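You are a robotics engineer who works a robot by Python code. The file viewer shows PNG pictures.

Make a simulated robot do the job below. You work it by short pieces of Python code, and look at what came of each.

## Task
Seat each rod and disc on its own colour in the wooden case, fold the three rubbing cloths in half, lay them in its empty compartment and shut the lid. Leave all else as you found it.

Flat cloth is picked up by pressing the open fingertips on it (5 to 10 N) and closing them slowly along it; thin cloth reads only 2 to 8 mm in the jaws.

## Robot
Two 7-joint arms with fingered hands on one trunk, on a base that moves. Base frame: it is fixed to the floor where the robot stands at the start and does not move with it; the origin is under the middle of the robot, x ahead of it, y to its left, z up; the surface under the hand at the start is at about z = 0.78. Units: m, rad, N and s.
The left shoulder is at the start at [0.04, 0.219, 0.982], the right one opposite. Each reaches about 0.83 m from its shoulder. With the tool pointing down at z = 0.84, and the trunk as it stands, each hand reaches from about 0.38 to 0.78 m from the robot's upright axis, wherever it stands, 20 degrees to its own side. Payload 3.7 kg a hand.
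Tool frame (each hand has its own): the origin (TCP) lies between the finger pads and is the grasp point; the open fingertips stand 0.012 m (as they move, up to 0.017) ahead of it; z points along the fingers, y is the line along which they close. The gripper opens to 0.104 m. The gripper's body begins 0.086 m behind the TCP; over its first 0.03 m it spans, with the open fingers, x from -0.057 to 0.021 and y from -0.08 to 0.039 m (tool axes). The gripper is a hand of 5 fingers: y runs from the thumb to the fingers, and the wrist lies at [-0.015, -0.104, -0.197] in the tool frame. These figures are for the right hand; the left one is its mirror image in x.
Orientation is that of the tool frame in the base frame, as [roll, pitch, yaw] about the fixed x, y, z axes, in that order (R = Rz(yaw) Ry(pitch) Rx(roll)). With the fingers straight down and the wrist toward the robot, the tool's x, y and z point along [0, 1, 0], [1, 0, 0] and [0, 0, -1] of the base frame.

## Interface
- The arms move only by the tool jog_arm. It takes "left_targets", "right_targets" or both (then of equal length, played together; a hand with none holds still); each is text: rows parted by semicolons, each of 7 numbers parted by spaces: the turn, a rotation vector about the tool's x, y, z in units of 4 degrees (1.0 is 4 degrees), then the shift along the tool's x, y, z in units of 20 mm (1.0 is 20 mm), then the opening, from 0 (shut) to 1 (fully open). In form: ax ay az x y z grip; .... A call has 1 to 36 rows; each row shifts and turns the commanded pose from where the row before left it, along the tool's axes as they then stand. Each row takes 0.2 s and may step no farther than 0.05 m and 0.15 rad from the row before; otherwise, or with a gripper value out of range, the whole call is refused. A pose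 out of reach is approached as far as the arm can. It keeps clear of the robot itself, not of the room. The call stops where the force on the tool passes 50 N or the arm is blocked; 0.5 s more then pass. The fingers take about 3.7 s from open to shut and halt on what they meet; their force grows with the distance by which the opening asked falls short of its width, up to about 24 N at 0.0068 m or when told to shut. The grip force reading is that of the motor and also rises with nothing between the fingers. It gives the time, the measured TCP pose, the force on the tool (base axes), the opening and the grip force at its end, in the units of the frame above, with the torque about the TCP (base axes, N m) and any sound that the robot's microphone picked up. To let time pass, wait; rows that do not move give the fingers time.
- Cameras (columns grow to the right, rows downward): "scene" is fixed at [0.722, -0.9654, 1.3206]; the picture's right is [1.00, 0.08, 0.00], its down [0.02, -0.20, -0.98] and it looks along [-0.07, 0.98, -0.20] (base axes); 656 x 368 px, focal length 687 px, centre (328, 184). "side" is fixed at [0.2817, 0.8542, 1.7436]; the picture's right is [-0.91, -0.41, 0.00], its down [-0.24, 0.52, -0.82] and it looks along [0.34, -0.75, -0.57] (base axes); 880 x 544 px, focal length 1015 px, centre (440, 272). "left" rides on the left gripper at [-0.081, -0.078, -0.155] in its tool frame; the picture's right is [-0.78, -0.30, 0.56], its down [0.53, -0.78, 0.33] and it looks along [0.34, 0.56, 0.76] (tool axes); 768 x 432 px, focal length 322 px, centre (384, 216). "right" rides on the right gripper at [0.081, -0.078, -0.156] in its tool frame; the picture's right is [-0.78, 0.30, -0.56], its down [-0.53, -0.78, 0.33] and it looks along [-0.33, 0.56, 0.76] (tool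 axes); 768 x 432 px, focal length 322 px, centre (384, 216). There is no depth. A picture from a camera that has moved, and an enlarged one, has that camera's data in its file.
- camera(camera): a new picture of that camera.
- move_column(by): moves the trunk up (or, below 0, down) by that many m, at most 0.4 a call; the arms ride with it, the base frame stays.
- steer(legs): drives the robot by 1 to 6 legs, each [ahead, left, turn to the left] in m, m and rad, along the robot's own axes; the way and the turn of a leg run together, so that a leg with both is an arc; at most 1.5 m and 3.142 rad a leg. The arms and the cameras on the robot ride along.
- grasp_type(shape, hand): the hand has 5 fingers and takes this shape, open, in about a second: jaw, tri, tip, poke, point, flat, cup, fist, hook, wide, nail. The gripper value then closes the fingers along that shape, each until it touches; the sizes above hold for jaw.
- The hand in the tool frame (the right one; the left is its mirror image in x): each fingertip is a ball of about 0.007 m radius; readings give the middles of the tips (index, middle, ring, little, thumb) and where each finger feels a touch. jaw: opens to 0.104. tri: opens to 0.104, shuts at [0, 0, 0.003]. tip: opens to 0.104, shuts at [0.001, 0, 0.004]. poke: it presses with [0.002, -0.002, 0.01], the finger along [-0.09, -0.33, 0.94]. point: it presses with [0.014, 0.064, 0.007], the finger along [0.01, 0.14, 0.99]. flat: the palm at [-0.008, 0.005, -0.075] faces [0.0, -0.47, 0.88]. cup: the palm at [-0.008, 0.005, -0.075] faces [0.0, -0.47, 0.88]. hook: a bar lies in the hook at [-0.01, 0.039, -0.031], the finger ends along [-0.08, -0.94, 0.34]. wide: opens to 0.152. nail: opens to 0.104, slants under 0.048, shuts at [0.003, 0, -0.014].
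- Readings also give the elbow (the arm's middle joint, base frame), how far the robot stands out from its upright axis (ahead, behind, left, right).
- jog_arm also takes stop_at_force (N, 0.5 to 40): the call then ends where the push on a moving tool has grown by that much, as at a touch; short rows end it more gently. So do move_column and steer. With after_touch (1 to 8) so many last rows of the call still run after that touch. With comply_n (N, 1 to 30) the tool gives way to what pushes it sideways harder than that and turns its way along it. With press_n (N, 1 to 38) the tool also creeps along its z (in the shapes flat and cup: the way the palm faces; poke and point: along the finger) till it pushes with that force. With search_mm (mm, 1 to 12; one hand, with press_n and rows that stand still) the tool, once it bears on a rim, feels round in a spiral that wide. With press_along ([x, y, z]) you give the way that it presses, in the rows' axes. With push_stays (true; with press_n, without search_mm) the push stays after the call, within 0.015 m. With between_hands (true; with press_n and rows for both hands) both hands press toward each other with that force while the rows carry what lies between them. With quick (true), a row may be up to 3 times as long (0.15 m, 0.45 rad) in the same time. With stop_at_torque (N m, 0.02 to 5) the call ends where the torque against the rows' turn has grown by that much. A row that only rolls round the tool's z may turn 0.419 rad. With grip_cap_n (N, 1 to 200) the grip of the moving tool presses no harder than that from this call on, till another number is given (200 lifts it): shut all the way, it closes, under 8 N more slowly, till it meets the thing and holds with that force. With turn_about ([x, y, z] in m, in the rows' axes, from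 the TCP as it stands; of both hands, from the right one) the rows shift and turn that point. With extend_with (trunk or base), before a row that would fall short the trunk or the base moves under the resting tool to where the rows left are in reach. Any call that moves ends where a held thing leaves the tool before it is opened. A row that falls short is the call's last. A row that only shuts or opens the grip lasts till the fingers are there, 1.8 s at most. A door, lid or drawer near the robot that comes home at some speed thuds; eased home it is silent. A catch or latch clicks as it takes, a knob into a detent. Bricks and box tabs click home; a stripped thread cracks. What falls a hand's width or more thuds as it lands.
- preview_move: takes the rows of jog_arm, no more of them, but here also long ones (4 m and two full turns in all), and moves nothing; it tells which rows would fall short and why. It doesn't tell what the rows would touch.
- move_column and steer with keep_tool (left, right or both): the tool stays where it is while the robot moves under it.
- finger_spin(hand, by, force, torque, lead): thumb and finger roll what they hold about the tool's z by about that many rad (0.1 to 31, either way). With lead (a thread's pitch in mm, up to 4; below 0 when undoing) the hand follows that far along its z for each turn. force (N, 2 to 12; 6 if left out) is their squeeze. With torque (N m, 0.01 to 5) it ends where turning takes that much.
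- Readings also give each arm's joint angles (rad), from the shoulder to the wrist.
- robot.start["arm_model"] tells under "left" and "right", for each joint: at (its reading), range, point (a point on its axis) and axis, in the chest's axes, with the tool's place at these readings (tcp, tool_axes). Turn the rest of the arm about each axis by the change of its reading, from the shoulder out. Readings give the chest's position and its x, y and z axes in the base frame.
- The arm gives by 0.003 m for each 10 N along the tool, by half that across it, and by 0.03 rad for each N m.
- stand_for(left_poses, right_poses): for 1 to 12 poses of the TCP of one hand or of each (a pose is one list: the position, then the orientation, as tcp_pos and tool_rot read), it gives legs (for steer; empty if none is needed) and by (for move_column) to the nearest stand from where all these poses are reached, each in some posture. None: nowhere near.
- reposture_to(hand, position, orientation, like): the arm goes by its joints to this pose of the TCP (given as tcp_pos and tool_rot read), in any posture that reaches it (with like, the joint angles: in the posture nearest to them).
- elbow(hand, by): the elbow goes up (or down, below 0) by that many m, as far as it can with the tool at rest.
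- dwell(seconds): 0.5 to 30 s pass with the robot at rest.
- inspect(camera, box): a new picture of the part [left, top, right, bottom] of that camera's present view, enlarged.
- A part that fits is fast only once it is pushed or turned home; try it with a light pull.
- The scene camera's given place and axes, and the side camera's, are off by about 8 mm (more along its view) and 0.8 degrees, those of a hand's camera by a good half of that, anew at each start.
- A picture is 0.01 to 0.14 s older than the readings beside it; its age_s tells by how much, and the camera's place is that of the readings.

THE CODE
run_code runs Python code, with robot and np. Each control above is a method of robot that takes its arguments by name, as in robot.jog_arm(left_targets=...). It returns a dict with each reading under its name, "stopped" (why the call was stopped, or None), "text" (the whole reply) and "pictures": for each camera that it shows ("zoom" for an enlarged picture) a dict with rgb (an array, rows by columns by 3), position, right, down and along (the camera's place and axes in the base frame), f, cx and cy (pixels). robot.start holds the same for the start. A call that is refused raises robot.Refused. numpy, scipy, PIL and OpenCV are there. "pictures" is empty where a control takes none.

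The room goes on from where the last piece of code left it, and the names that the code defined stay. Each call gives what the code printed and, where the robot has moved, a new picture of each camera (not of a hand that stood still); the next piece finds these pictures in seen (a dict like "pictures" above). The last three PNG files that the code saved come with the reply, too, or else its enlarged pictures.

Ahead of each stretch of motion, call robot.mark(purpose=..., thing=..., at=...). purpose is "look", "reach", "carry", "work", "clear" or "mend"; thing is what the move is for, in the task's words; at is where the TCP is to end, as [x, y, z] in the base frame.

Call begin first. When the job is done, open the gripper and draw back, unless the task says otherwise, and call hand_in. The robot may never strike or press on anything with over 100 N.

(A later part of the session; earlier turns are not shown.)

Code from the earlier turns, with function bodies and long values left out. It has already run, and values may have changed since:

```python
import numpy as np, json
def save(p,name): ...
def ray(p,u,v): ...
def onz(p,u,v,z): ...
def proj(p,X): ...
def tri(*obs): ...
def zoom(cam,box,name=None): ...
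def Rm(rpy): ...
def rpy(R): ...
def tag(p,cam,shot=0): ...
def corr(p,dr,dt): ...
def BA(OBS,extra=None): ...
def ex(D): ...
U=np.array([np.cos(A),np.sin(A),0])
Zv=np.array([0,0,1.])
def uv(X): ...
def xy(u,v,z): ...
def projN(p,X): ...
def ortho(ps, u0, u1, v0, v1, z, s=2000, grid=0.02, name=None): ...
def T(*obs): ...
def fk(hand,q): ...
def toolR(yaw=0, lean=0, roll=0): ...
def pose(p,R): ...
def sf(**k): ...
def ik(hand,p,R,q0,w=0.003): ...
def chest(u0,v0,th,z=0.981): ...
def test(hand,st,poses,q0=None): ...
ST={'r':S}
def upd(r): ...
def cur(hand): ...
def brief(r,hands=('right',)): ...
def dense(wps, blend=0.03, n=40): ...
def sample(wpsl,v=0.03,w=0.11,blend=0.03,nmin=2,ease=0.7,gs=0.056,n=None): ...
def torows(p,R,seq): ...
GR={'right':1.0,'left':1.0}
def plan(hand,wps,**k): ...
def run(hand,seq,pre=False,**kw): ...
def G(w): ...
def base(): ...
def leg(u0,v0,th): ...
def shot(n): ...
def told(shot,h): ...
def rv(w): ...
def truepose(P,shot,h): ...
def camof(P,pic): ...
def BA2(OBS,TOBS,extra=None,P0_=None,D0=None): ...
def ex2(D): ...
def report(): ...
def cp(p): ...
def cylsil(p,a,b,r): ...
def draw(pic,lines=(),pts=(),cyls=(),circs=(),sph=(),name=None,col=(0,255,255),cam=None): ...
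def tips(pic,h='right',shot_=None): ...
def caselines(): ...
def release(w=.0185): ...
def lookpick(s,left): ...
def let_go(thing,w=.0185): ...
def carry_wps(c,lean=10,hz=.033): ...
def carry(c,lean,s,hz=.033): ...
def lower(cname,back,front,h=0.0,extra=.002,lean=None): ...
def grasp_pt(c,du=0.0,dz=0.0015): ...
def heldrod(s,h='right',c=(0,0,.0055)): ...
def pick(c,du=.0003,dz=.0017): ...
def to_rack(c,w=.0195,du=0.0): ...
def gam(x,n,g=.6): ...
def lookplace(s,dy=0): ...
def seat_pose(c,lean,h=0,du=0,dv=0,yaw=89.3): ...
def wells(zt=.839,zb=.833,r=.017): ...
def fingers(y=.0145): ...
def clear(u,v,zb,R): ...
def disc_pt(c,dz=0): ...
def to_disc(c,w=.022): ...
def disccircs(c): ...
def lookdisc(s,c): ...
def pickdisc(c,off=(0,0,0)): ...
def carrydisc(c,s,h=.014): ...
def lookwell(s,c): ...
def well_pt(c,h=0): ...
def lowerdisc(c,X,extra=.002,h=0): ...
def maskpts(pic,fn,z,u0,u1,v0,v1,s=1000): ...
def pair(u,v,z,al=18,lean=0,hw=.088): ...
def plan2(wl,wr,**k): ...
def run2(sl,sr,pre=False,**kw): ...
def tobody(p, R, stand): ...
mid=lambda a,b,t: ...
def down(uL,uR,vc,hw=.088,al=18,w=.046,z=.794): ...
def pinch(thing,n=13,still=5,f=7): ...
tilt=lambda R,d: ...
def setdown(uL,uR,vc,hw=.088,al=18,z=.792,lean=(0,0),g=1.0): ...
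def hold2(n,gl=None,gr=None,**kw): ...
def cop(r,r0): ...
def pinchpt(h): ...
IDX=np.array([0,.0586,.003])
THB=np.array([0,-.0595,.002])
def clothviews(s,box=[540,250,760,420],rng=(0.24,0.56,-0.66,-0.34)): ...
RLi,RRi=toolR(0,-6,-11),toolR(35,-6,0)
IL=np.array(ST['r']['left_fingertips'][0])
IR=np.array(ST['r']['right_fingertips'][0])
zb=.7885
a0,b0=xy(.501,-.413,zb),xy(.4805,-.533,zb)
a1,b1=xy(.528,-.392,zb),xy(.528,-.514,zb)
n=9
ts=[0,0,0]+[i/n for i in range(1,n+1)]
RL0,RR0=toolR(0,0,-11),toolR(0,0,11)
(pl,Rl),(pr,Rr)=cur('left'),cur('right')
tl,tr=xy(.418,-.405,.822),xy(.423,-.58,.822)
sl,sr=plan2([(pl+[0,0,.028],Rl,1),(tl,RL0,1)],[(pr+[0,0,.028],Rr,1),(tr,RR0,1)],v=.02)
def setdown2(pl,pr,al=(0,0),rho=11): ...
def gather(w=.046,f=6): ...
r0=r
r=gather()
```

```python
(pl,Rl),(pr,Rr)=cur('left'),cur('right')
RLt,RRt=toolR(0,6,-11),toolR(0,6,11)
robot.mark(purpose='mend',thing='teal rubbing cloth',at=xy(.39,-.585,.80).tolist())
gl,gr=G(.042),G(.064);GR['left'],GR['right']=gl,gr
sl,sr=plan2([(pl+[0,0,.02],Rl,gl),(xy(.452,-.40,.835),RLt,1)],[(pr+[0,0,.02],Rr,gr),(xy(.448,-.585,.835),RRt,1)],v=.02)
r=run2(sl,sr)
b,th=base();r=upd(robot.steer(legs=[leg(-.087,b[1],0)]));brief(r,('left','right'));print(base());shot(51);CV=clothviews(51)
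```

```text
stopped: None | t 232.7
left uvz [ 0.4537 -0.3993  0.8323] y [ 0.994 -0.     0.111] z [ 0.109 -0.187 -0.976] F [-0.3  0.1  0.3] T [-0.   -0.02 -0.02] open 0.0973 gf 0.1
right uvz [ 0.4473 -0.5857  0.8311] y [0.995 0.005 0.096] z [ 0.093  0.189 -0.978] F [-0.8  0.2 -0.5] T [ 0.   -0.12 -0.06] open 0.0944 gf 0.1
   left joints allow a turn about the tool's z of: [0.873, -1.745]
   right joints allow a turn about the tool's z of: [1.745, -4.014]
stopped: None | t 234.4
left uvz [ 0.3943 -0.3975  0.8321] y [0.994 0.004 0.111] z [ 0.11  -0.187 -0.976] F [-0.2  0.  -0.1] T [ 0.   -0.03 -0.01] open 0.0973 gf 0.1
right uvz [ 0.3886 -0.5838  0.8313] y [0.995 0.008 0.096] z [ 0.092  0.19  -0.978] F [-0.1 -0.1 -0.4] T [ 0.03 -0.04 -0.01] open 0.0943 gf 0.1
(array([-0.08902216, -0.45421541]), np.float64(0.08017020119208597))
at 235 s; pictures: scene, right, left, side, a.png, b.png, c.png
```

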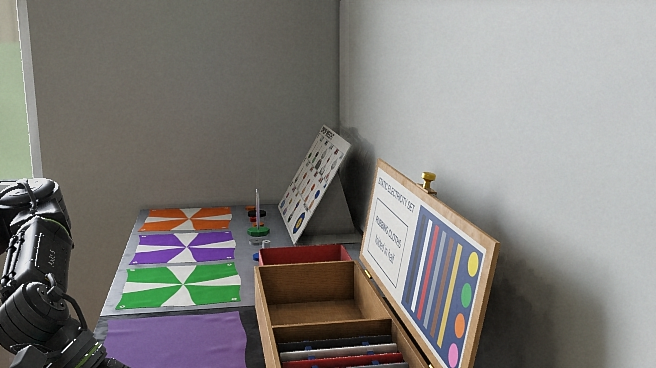

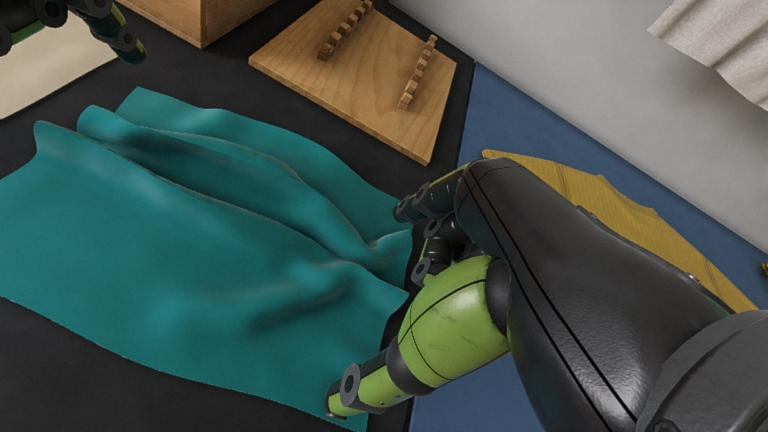

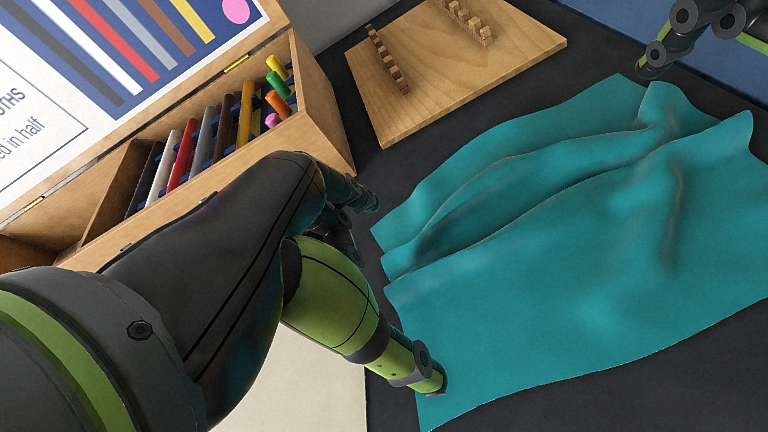

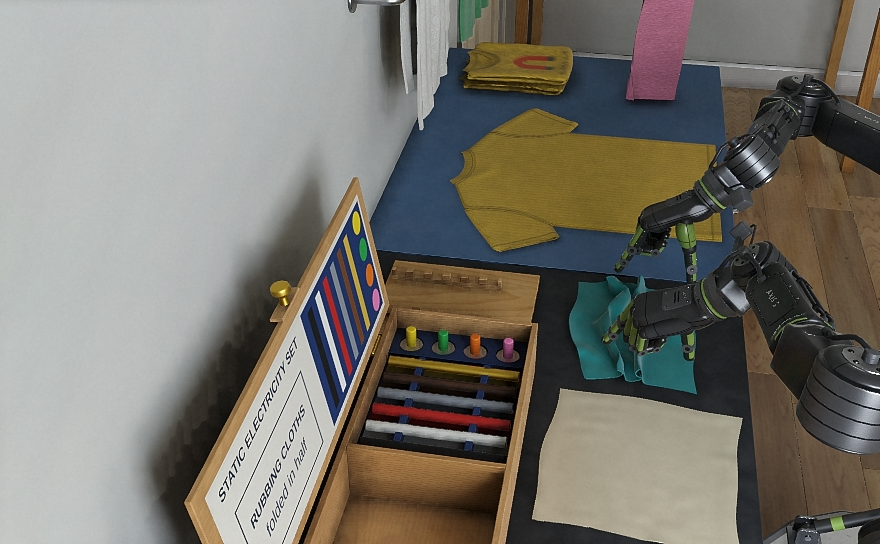

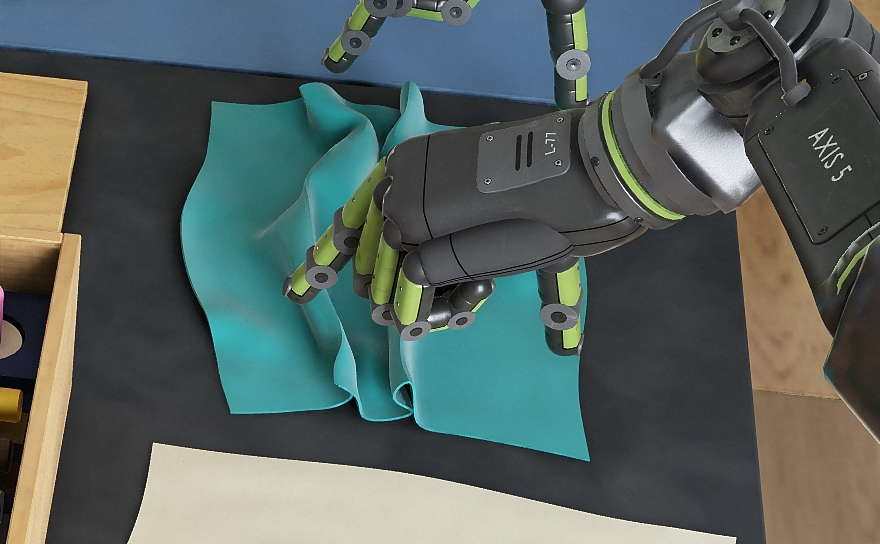

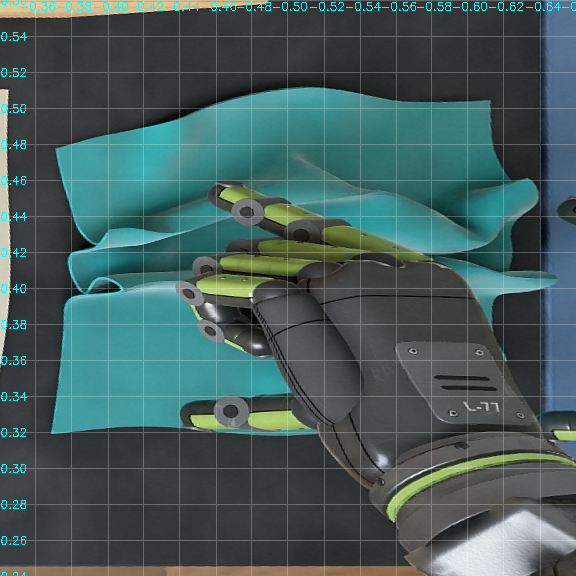

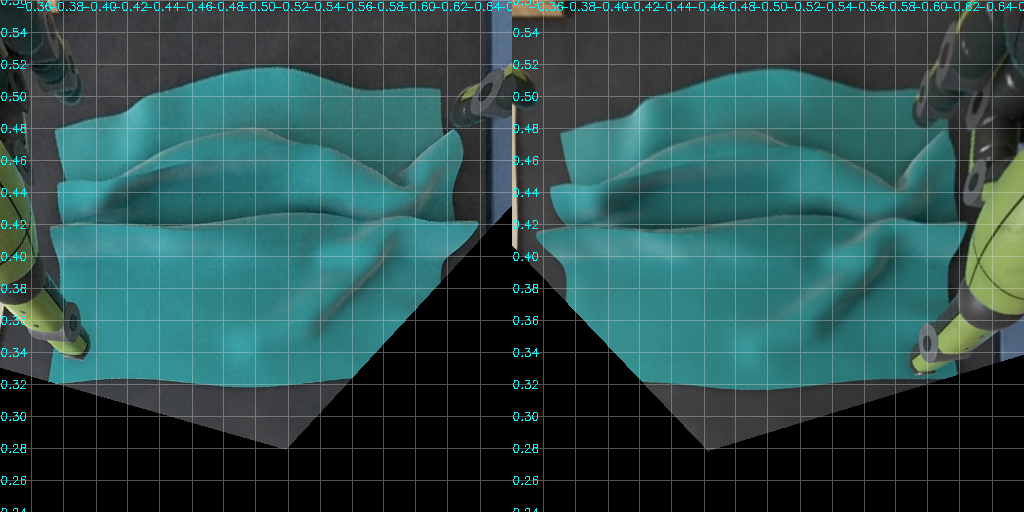

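```python
import inspect as _i
shot(52)
c,Pl,Pr=clothviews(52)
```

```text
at 238 s; pictures: a.png, b.png, c.png
```

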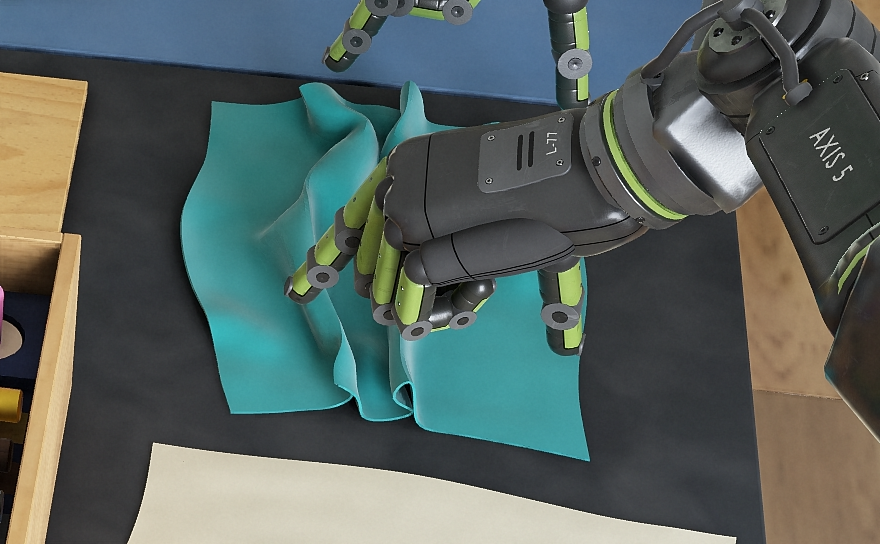

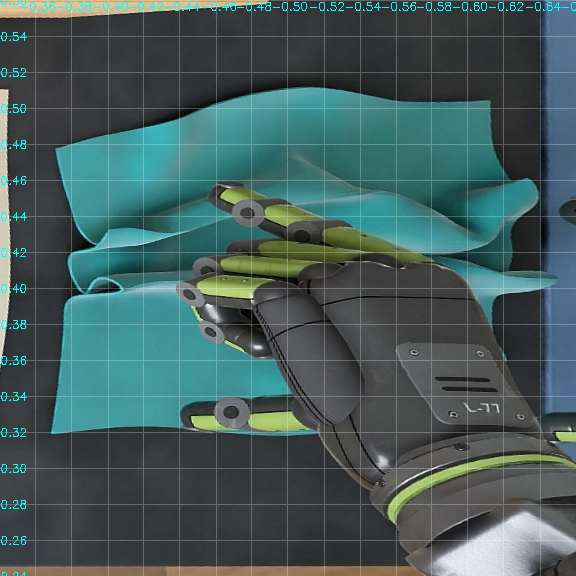

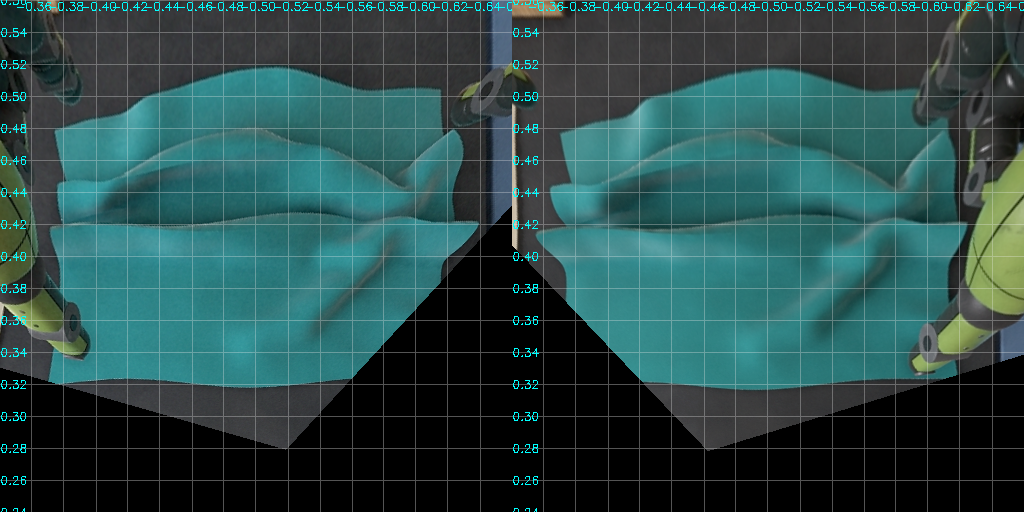

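```python
ps=robot.camera(camera='side')['pictures']['side'];pc=robot.camera(camera='scene')['pictures']['scene']
save(ps['rgb'],'a.png');save(pc['rgb'],'b.png');save(np.vstack([Pl['rgb'],Pr['rgb']]),'c.png')
```

```text
at 240 s; pictures: a.png, b.png, c.png
```

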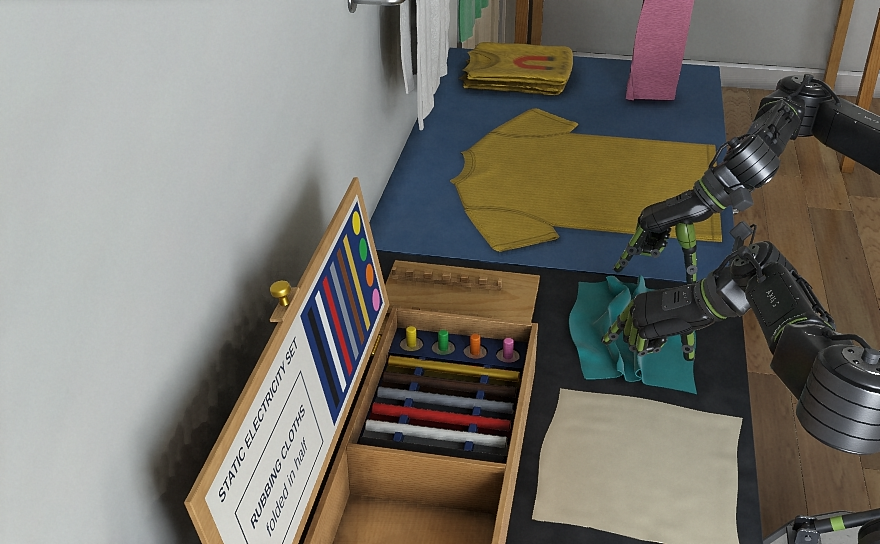

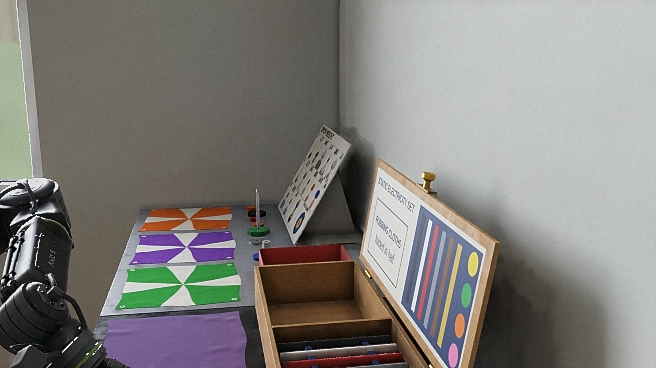

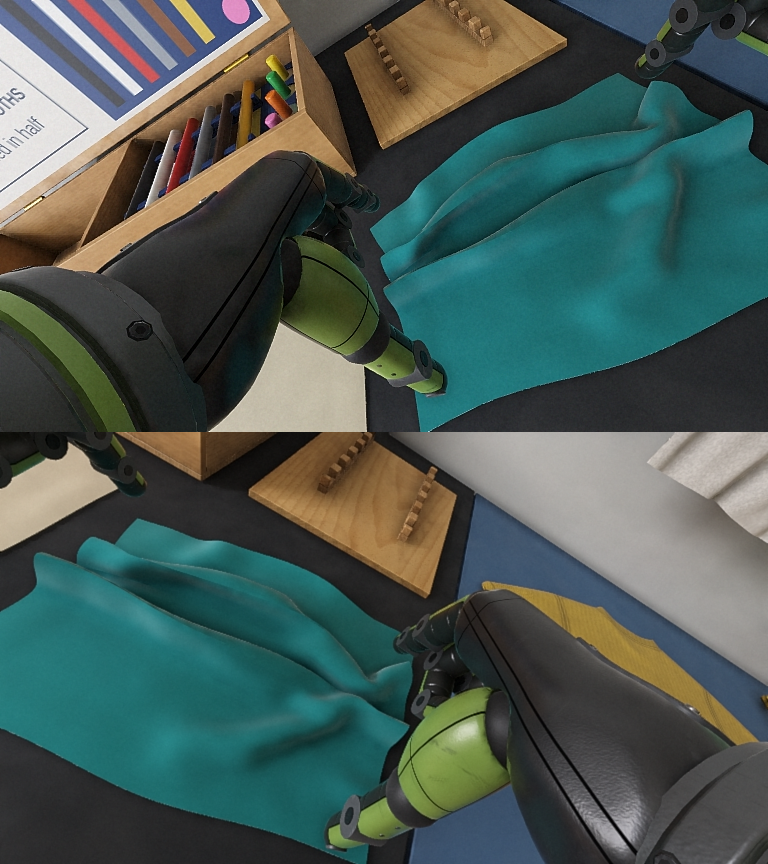

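```python
def tips(h):
    p,R=cur(h);f=np.array(ST['r'][h+'_fingertips']);return uv(p+R@f[0]),uv(p+R@f[4])
for h in('left','right'): print(h,[t.round(4) for t in tips(h)])
```

```text
left [array([ 0.4515, -0.3977,  0.8354]), array([ 0.3348, -0.3983,  0.8237])]
right [array([ 0.4424, -0.5825,  0.8327]), array([ 0.3287, -0.584 ,  0.8245])]
at 240 s; pictures: none, as the robot has not moved
```

```python
(pl,Rl),(pr,Rr)=cur('left'),cur('right')
Rl,Rr=toolR(0,6,-11),toolR(0,6,11)
tl,tr=tips('left')[1],tips('right')[1]
ql=pl+(0.334-tl[0])*U+(0.7885-tl[2])*Zv;qr=pr+(0.336-tr[0])*U+(0.7885-tr[2])*Zv
robot.mark(purpose='mend',thing='teal rubbing cloth',at=list(map(float,ql-0.073*U)))
sl,sr=plan2([(ql,Rl,1)],[(qr,Rr,1)],v=.014)
r=run2(sl,sr)
(pl,Rl),(pr,Rr)=cur('left'),cur('right')
n=9;t=np.arange(1,n+1)/n;t=t-.2*np.sin(2*np.pi*t)/(2*np.pi)
sl=[(pl,Rl,1)]*3+[(pl-U*0.073*x,Rl,1) for x in t];sr=[(pr,Rr,1)]*3+[(pr-U*0.066*x,Rr,1) for x in t]
r=run2(sl,sr,press_n=4)
for h in('left','right'): print(h,[t.round(4) for t in tips(h)])
shot(53);c,Pl,Pr=clothviews(53,box=[540,250,790,420])
```

```text
stopped: None | t 241.0
left uvz [ 0.3926 -0.3976  0.797 ] y [0.995 0.003 0.103] z [ 0.101 -0.187 -0.977] F [-0.1 -0.4  0.3] T [0.04 0.   0.02] open 0.0973 gf 0.1
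right uvz [ 0.3955 -0.5833  0.7954] y [0.995 0.002 0.103] z [ 0.1    0.189 -0.977] F [-0.5  0.1 -0.1] T [-0.01 -0.08 -0.04] open 0.0944 gf 0.0
   left joints allow a turn about the tool's z of: [0.873, -1.745]
   right joints allow a turn about the tool's z of: [1.745, -4.014]
stopped: None | t 244.0
left uvz [ 0.3224 -0.3976  0.7939] y [0.995 0.004 0.1  ] z [ 0.099 -0.188 -0.977] F [4.1 1.1 8.1] T [-0.01  0.35 -0.06] open 0.0961 gf 0.0
right uvz [ 0.331  -0.5826  0.7952] y [0.995 0.    0.101] z [ 0.099  0.191 -0.977] F [ 2.1 -0.1  3.8] T [ 0.05  0.07 -0.02] open 0.0894 gf 0.0
   left joints allow a turn about the tool's z of: [1.047, -1.222]
   right joints allow a turn about the tool's z of: [1.396, -4.363]
left [array([ 0.3796, -0.3979,  0.7965]), array([ 0.2695, -0.4003,  0.7867])]
right [array([ 0.3878, -0.5827,  0.7976]), array([ 0.2819, -0.5801,  0.7867])]
at 245 s; pictures: scene, right, left, side, a.png, b.png, c.png
```

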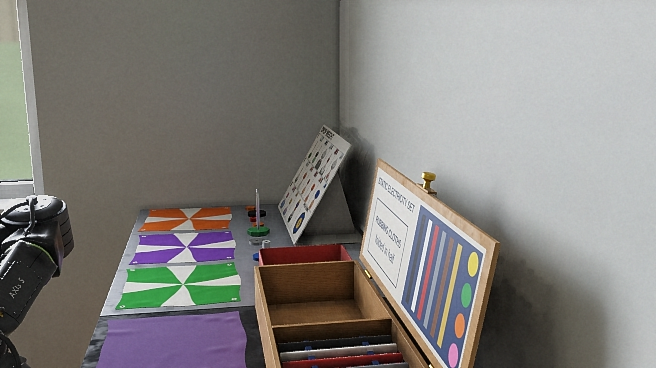

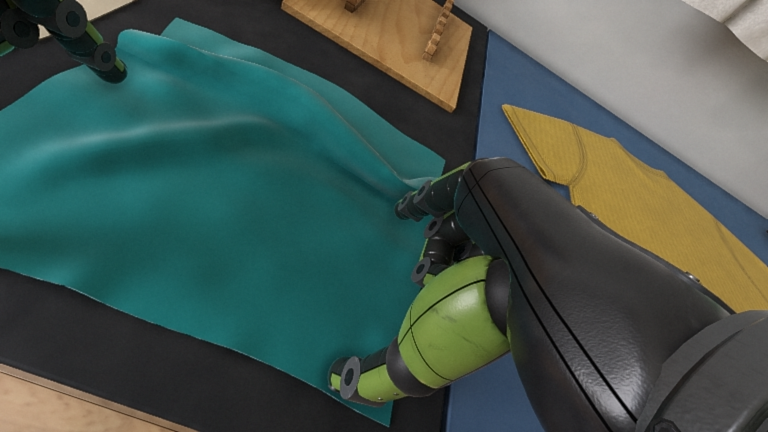

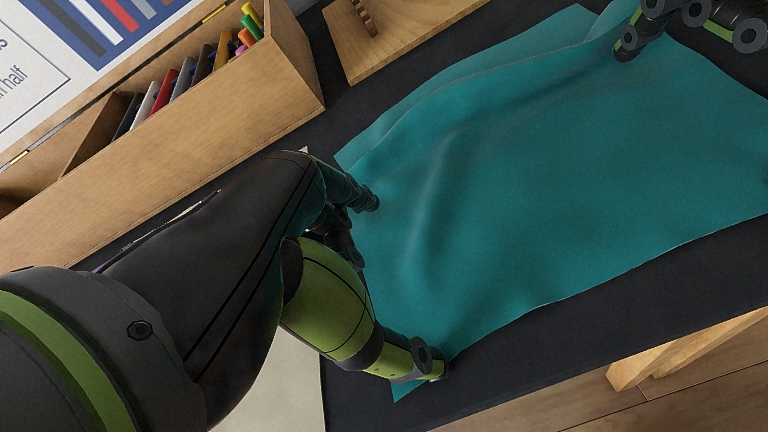

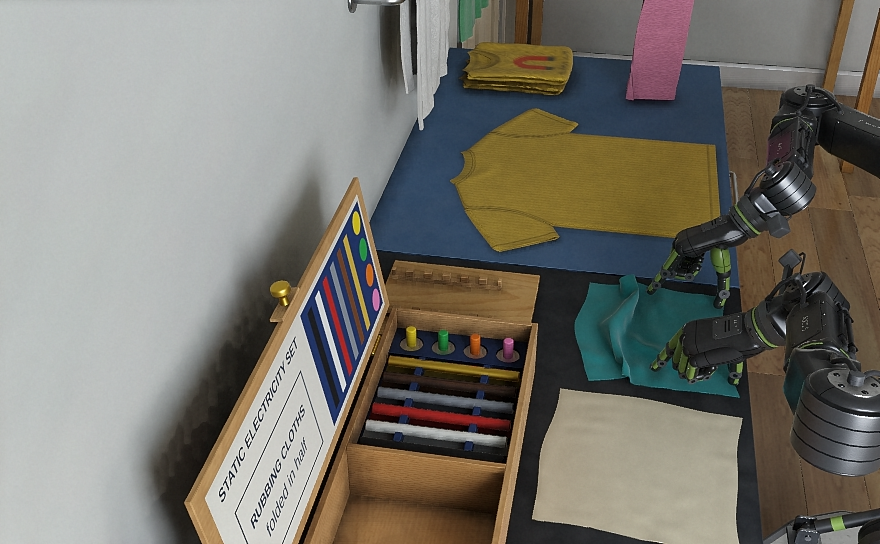

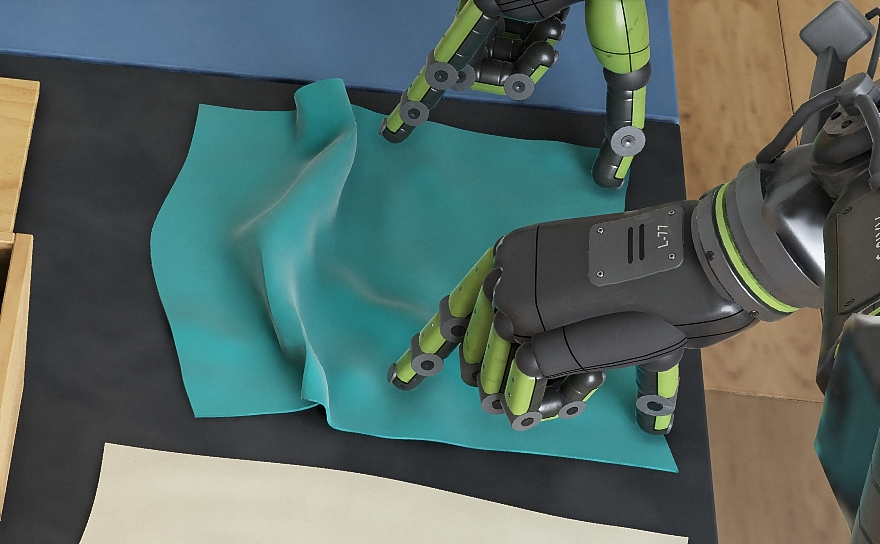

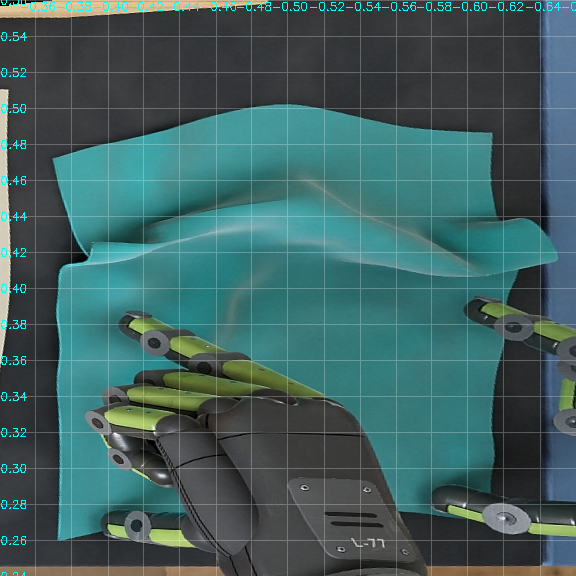

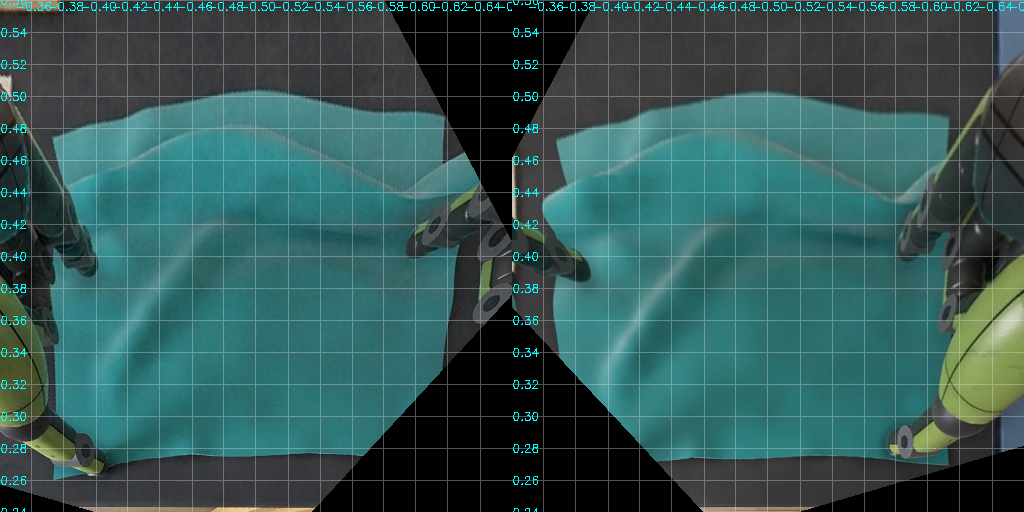

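```python
def at_tip(h,R,u,v,z,k):
    f=np.array([IDX,THB][k],float);return xy(u,v,z)-R@f
(pl,Rl),(pr,Rr)=cur('left'),cur('right')
Ql,Qr=toolR(0,-5,-11),toolR(0,-5,11)
ql,qr=at_tip('left',Ql,0.466,-0.400,0.7885,0),at_tip('right',Qr,0.470,-0.583,0.7885,0)
print(uv(ql),uv(qr))
robot.mark(purpose='mend',thing='teal rubbing cloth',at=list(map(float,ql+0.042*U)))
def hop(p,R,q,Q,h=0.828): 
    a=p.copy();a[2]=h;b=q.copy();b[2]=h
    return [(a+(b-a)*.1,R,1),(b,Q,1),(q,Q,1)]
sl,sr=plan2(hop(pl,Rl,ql,Ql),hop(pr,Rr,qr,Qr),v=.018,blend=.015)
r=run2(sl,sr)
for h in('left','right'): print(h,[t.round(4) for t in tips(h)])
def drag(dl,dr,f=4,n=6,ns=3):
    (pl,Rl),(pr,Rr)=cur('left'),cur('right')
    t=np.arange(1,n+1)/n;t=t-.2*np.sin(2*np.pi*t)/(2*np.pi)
    sl=[(pl,Rl,GR['left'])]*ns+[(pl+U*dl*x,Rl,GR['left']) for x in t];sr=[(pr,Rr,GR['right'])]*ns+[(pr+U*dr*x,Rr,GR['right']) for x in t]
    r=run2(sl,sr,press_n=f)
    for h in('left','right'): print(h,[t.round(4) for t in tips(h)])
    return r
r=drag(0.048,0.044,f=3.5)
shot(54);c,Pl,Pr=clothviews(54,box=[540,250,790,420])
```

```text
[ 0.40787965 -0.39942757  0.796541  ] [ 0.41187965 -0.58357243  0.796541  ]
stopped: None | t 247.7
left uvz [ 0.4052 -0.4002  0.7941] y [ 0.996 -0.005 -0.084] z [-0.083 -0.194 -0.977] F [-0.3 -0.   0. ] T [-0.01 -0.06 -0.01] open 0.1021 gf 0.2
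right uvz [ 0.4105 -0.5835  0.7934] y [ 0.997  0.004 -0.082] z [-0.081  0.194 -0.978] F [-0.9  0.1 -0.1] T [-0.02 -0.12 -0.06] open 0.0947 gf 0.2
   left joints allow a turn about the tool's z of: [3.665, -2.443]
   right joints allow a turn about the tool's z of: [2.618, -3.491]
left [array([ 0.462 , -0.401 ,  0.7863]), array([ 0.3453, -0.4003,  0.7971])]
right [array([ 0.4672, -0.5824,  0.7861]), array([ 0.3515, -0.5838,  0.7977])]
stopped: None | t 250.1
left uvz [ 0.4522 -0.4022  0.7914] y [ 0.997 -0.007 -0.077] z [-0.077 -0.194 -0.978] F [-2.8 -0.2  4.2] T [-0.03 -0.23 -0.04] open 0.0976 gf 0.1
right uvz [ 0.4533 -0.5824  0.7904] y [ 0.997  0.007 -0.073] z [-0.073  0.194 -0.978] F [-2.3 -0.1  2.7] T [ 0.02 -0.29 -0.04] open 0.0905 gf 0.0
   left joints allow a turn about the tool's z of: [2.443, -2.094]
   right joints allow a turn about the tool's z of: [2.443, -2.443]
left [array([ 0.5113, -0.4033,  0.7851]), array([ 0.3922, -0.4022,  0.794 ])]
right [array([ 0.5141, -0.5819,  0.7844]), array([ 0.3942, -0.583 ,  0.7942])]
at 251 s; pictures: scene, right, left, side, a.png, b.png, c.png
```

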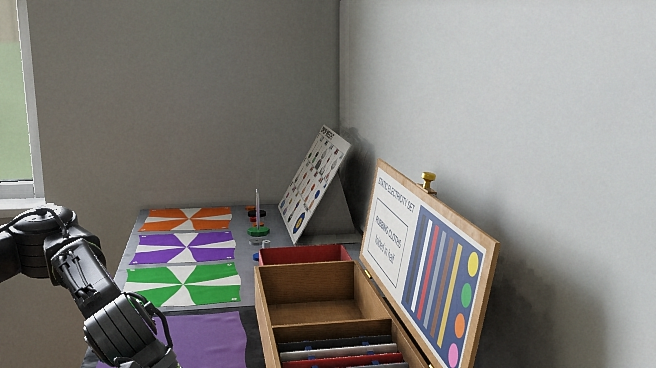

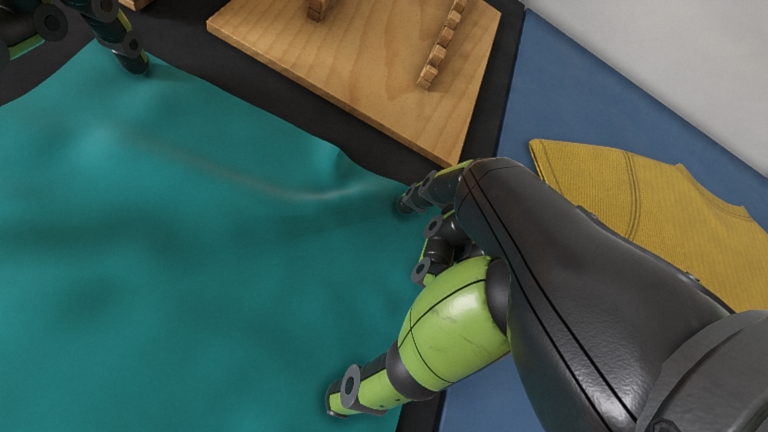

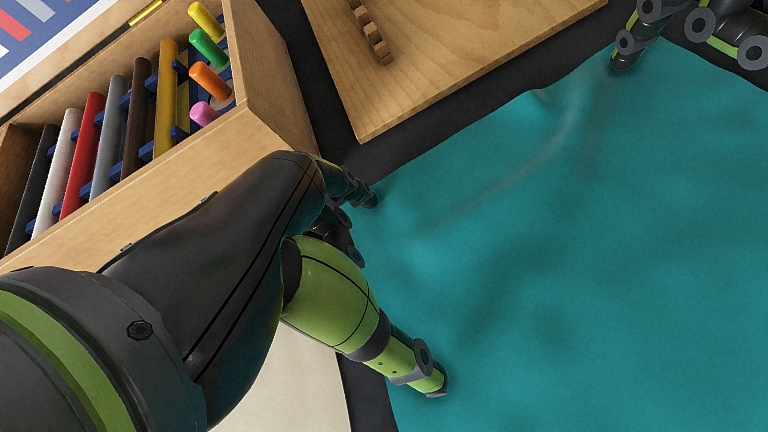

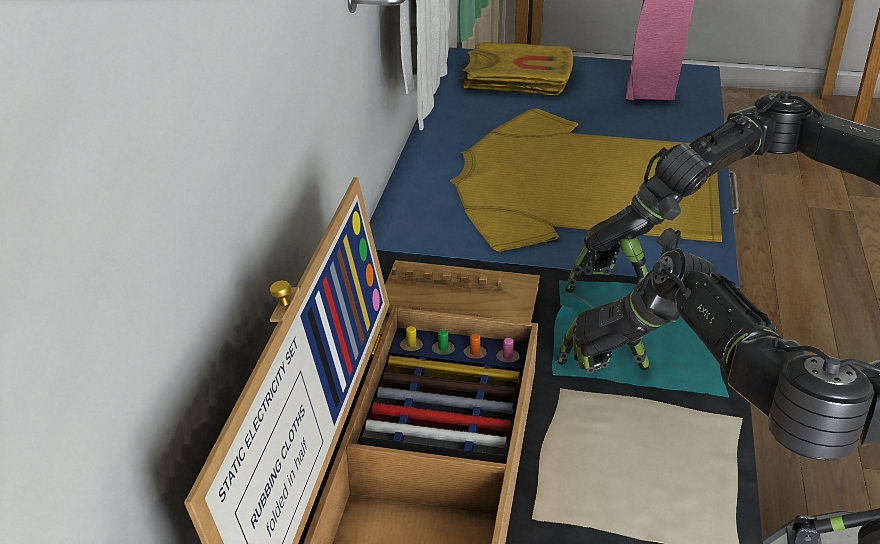

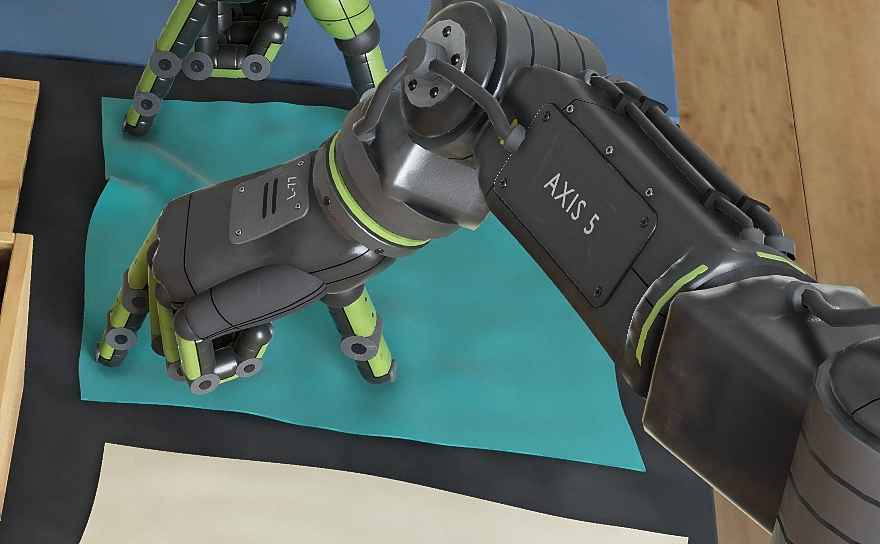

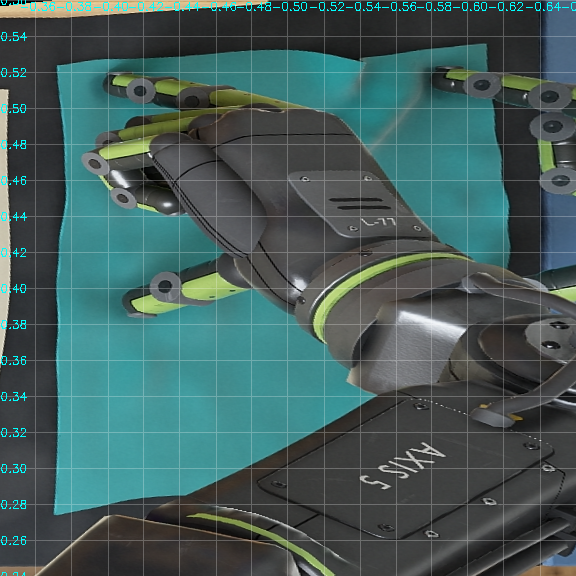

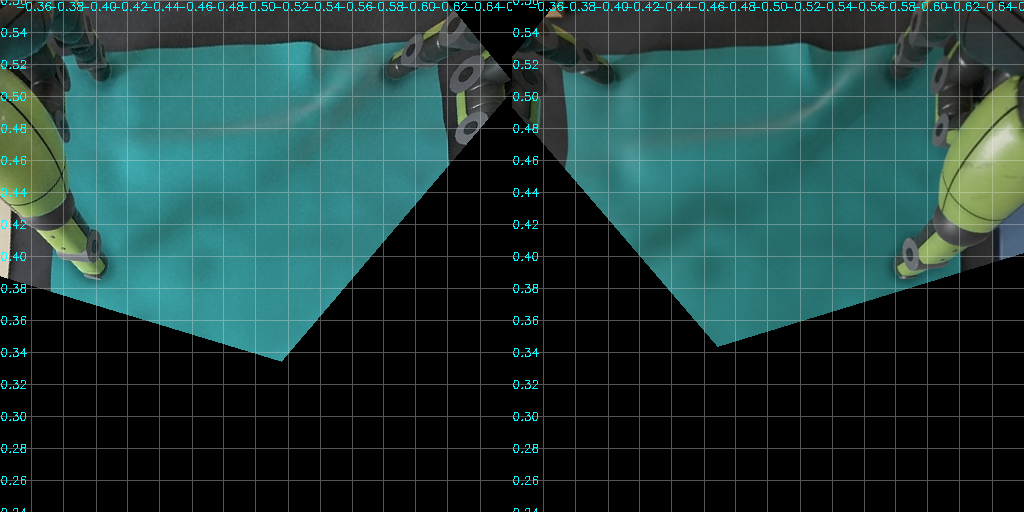

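```python
(pl,Rl),(pr,Rr)=cur('left'),cur('right')
Ql,Qr=toolR(0,6,-11),toolR(0,6,11)
ql,qr=at_tip('left',Ql,0.367,-0.405,0.7875,1),at_tip('right',Qr,0.3735,-0.583,0.7875,1)
print(uv(ql),uv(qr))
robot.mark(purpose='work',thing='teal rubbing cloth',at=list(map(float,ql+0.045*U)))
sl,sr=plan2(hop(pl,Rl,ql,Ql,.808),hop(pr,Rr,qr,Qr,.808),v=.014,w=.06,blend=.008)
r=run2(sl,sr)
for h in('left','right'): print(h,[t.round(4) for t in tips(h)])
r=drag(0.045,0.045,f=3.5)
shot(55);c,Pl,Pr=clothviews(55,box=[540,250,790,420])
```

```text
[ 0.42596884 -0.40461838  0.79567194] [ 0.43246884 -0.58338162  0.79567194]
stopped: None | t 253.7
left uvz [ 0.4267 -0.4039  0.7937] y [0.996 0.003 0.094] z [ 0.092 -0.192 -0.977] F [0.6 0.3 2.4] T [ 0.04  0.1  -0.01] open 0.0973 gf 0.0
right uvz [ 0.4329 -0.5836  0.7936] y [ 0.996 -0.003  0.092] z [ 0.091  0.188 -0.978] F [-0.6 -0.2  0. ] T [ 0.   -0.07 -0.02] open 0.091 gf 0.1
   left joints allow a turn about the tool's z of: [0.698, -1.92]
   right joints allow a turn about the tool's z of: [2.094, -3.665]
left [array([ 0.4852, -0.4035,  0.7973]), array([ 0.368 , -0.4047,  0.7866])]
right [array([ 0.4914, -0.5838,  0.7965]), array([ 0.374 , -0.5835,  0.7876])]
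stopped: None | t 256.1
left uvz [ 0.4708 -0.4047  0.7929] y [0.996 0.003 0.091] z [ 0.09  -0.192 -0.977] F [-2.3  0.   2.9] T [-0.    0.16  0.  ] open 0.0874 gf 0.1
right uvz [ 0.4775 -0.5829  0.7922] y [ 0.996 -0.001  0.089] z [ 0.088  0.188 -0.978] F [-2.2 -0.4  1.8] T [ 0.02  0.05 -0.02] open 0.0944 gf 0.1
   left joints allow a turn about the tool's z of: [0.698, -2.443]
   right joints allow a turn about the tool's z of: [2.443, -2.793]
left [array([ 0.5293, -0.4043,  0.7963]), array([ 0.4136, -0.4055,  0.7872])]
right [array([ 0.5359, -0.583 ,  0.795 ]), array([ 0.4201, -0.5832,  0.7856])]
at 257 s; pictures: scene, right, left, side, a.png, b.png, c.png
```

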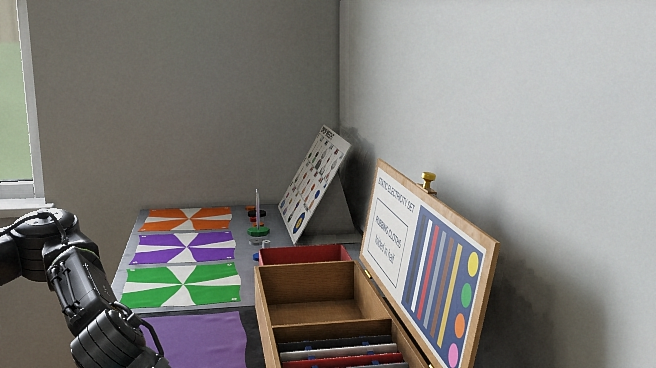

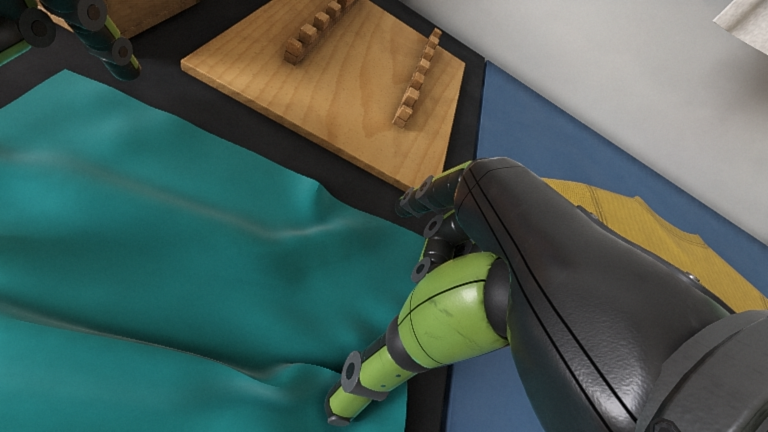

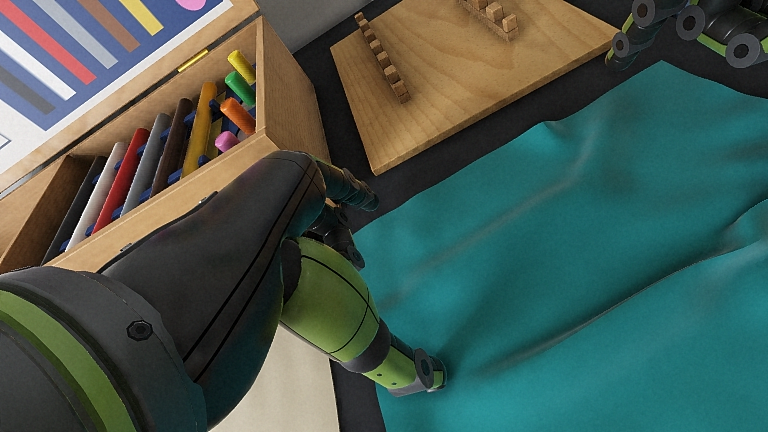

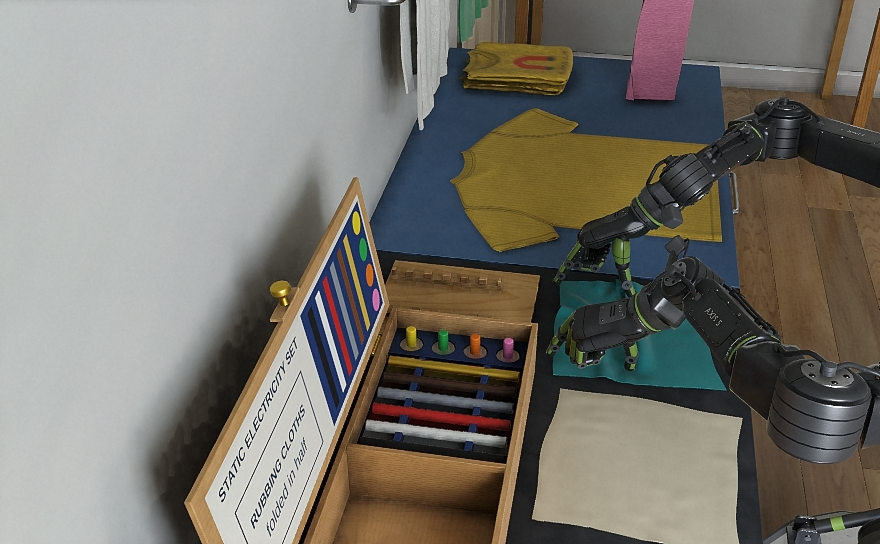

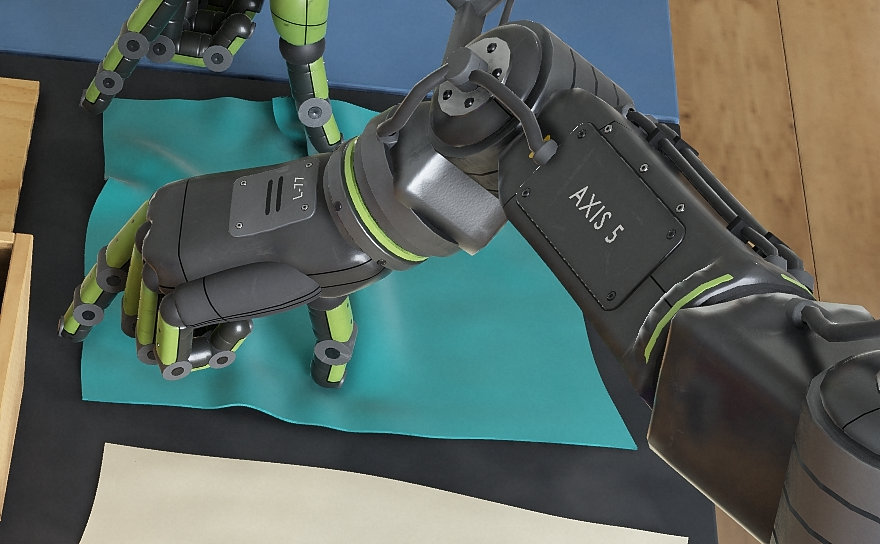

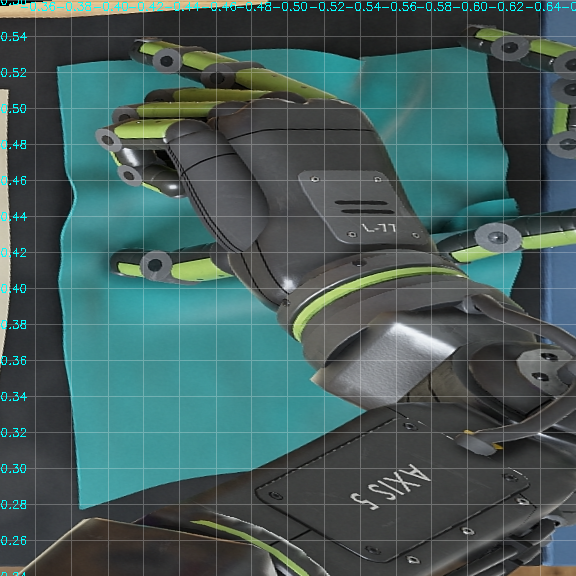

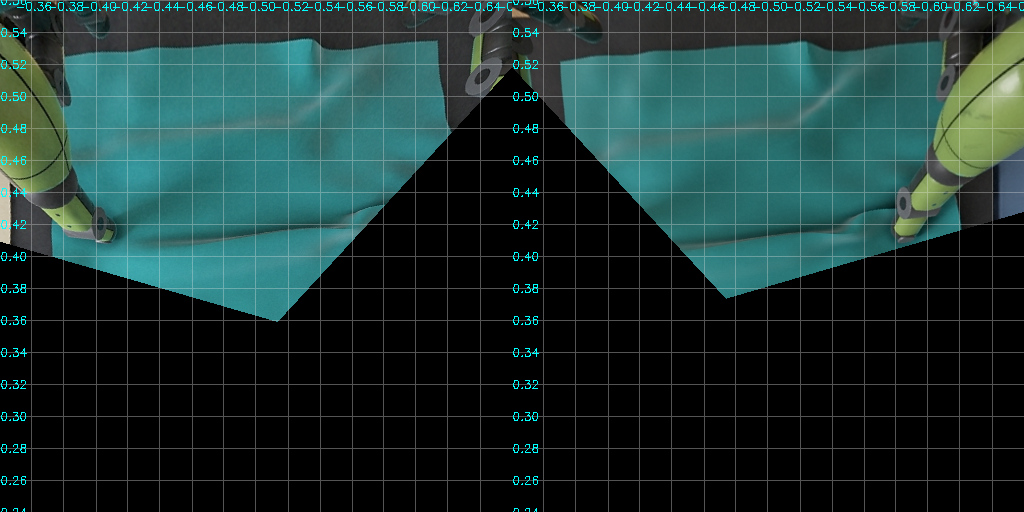

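```python
a=zoom('right',[200,250,520,432],'a.png');b=zoom('left',[330,250,650,432],'b.png');c=zoom('side',[590,265,690,335],'c.png')
print(ST['r']['text'])
```

```text
clock: 256.1
left_tcp_pos: [0.5542, -0.2798, 0.7929]
left_tool_rot: [3.049, 0.193, 1.799]
left_ft_force: [-2.2, -0.5, 2.9]
left_torque: [-0.04, 0.16, 0.0]
left_opening: 0.0874
left_grasp_force: 0.1
left_shape: tip
left_fingertips: [[0.0006, 0.0586, 0.0018], [0.0084, -0.0037, -0.0475], [0.0248, -0.008, -0.056], [0.0358, -0.008, -0.0626], [-0.0005, -0.0574, 0.0006]]
left_joint angles: [1.714, 0.545, -1.787, 1.796, 0.932, -1.068, 1.541]
left_elbow: [0.2471, -0.0279, 1.021]
right_tcp_pos: [0.6035, -0.4511, 0.7922]
right_tool_rot: [3.051, -0.189, 1.829]
right_ft_force: [-2.0, -0.9, 1.8]
right_torque: [0.01, 0.05, -0.02]
right_opening: 0.0944
right_grasp_force: 0.1
right_shape: tip
right_fingertips: [[-0.0005, 0.0585, 0.0024], [-0.0089, -0.0043, -0.0469], [-0.0244, -0.0068, -0.0546], [-0.0363, -0.0088, -0.0616], [-0.0007, -0.0577, 0.0014]]
right_joint angles: [1.433, 0.771, -1.426, 1.838, 0.895, -1.154, 1.223]
right_elbow: [0.3999, -0.8069, 0.9551]
left joints allow a turn about the tool's z of: [0.698, -2.443]
right joints allow a turn about the tool's z of: [2.443, -2.793]
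trunk travel left (down, up): [-0.222, 0.249]
robot x, y, heading: [0.0227, -0.4623, 0.244]
stands out: [0.63, 0.43, 0.43, 0.5]
chest position: [0.0269, -0.4612, 0.9842]
chest axes: [[0.9702, 0.2425, -0.001], [-0.2425, 0.9702, 0.0004], [0.0011, -0.0001, 1.0]]
at 260 s; pictures: a.png, b.png, c.png
```

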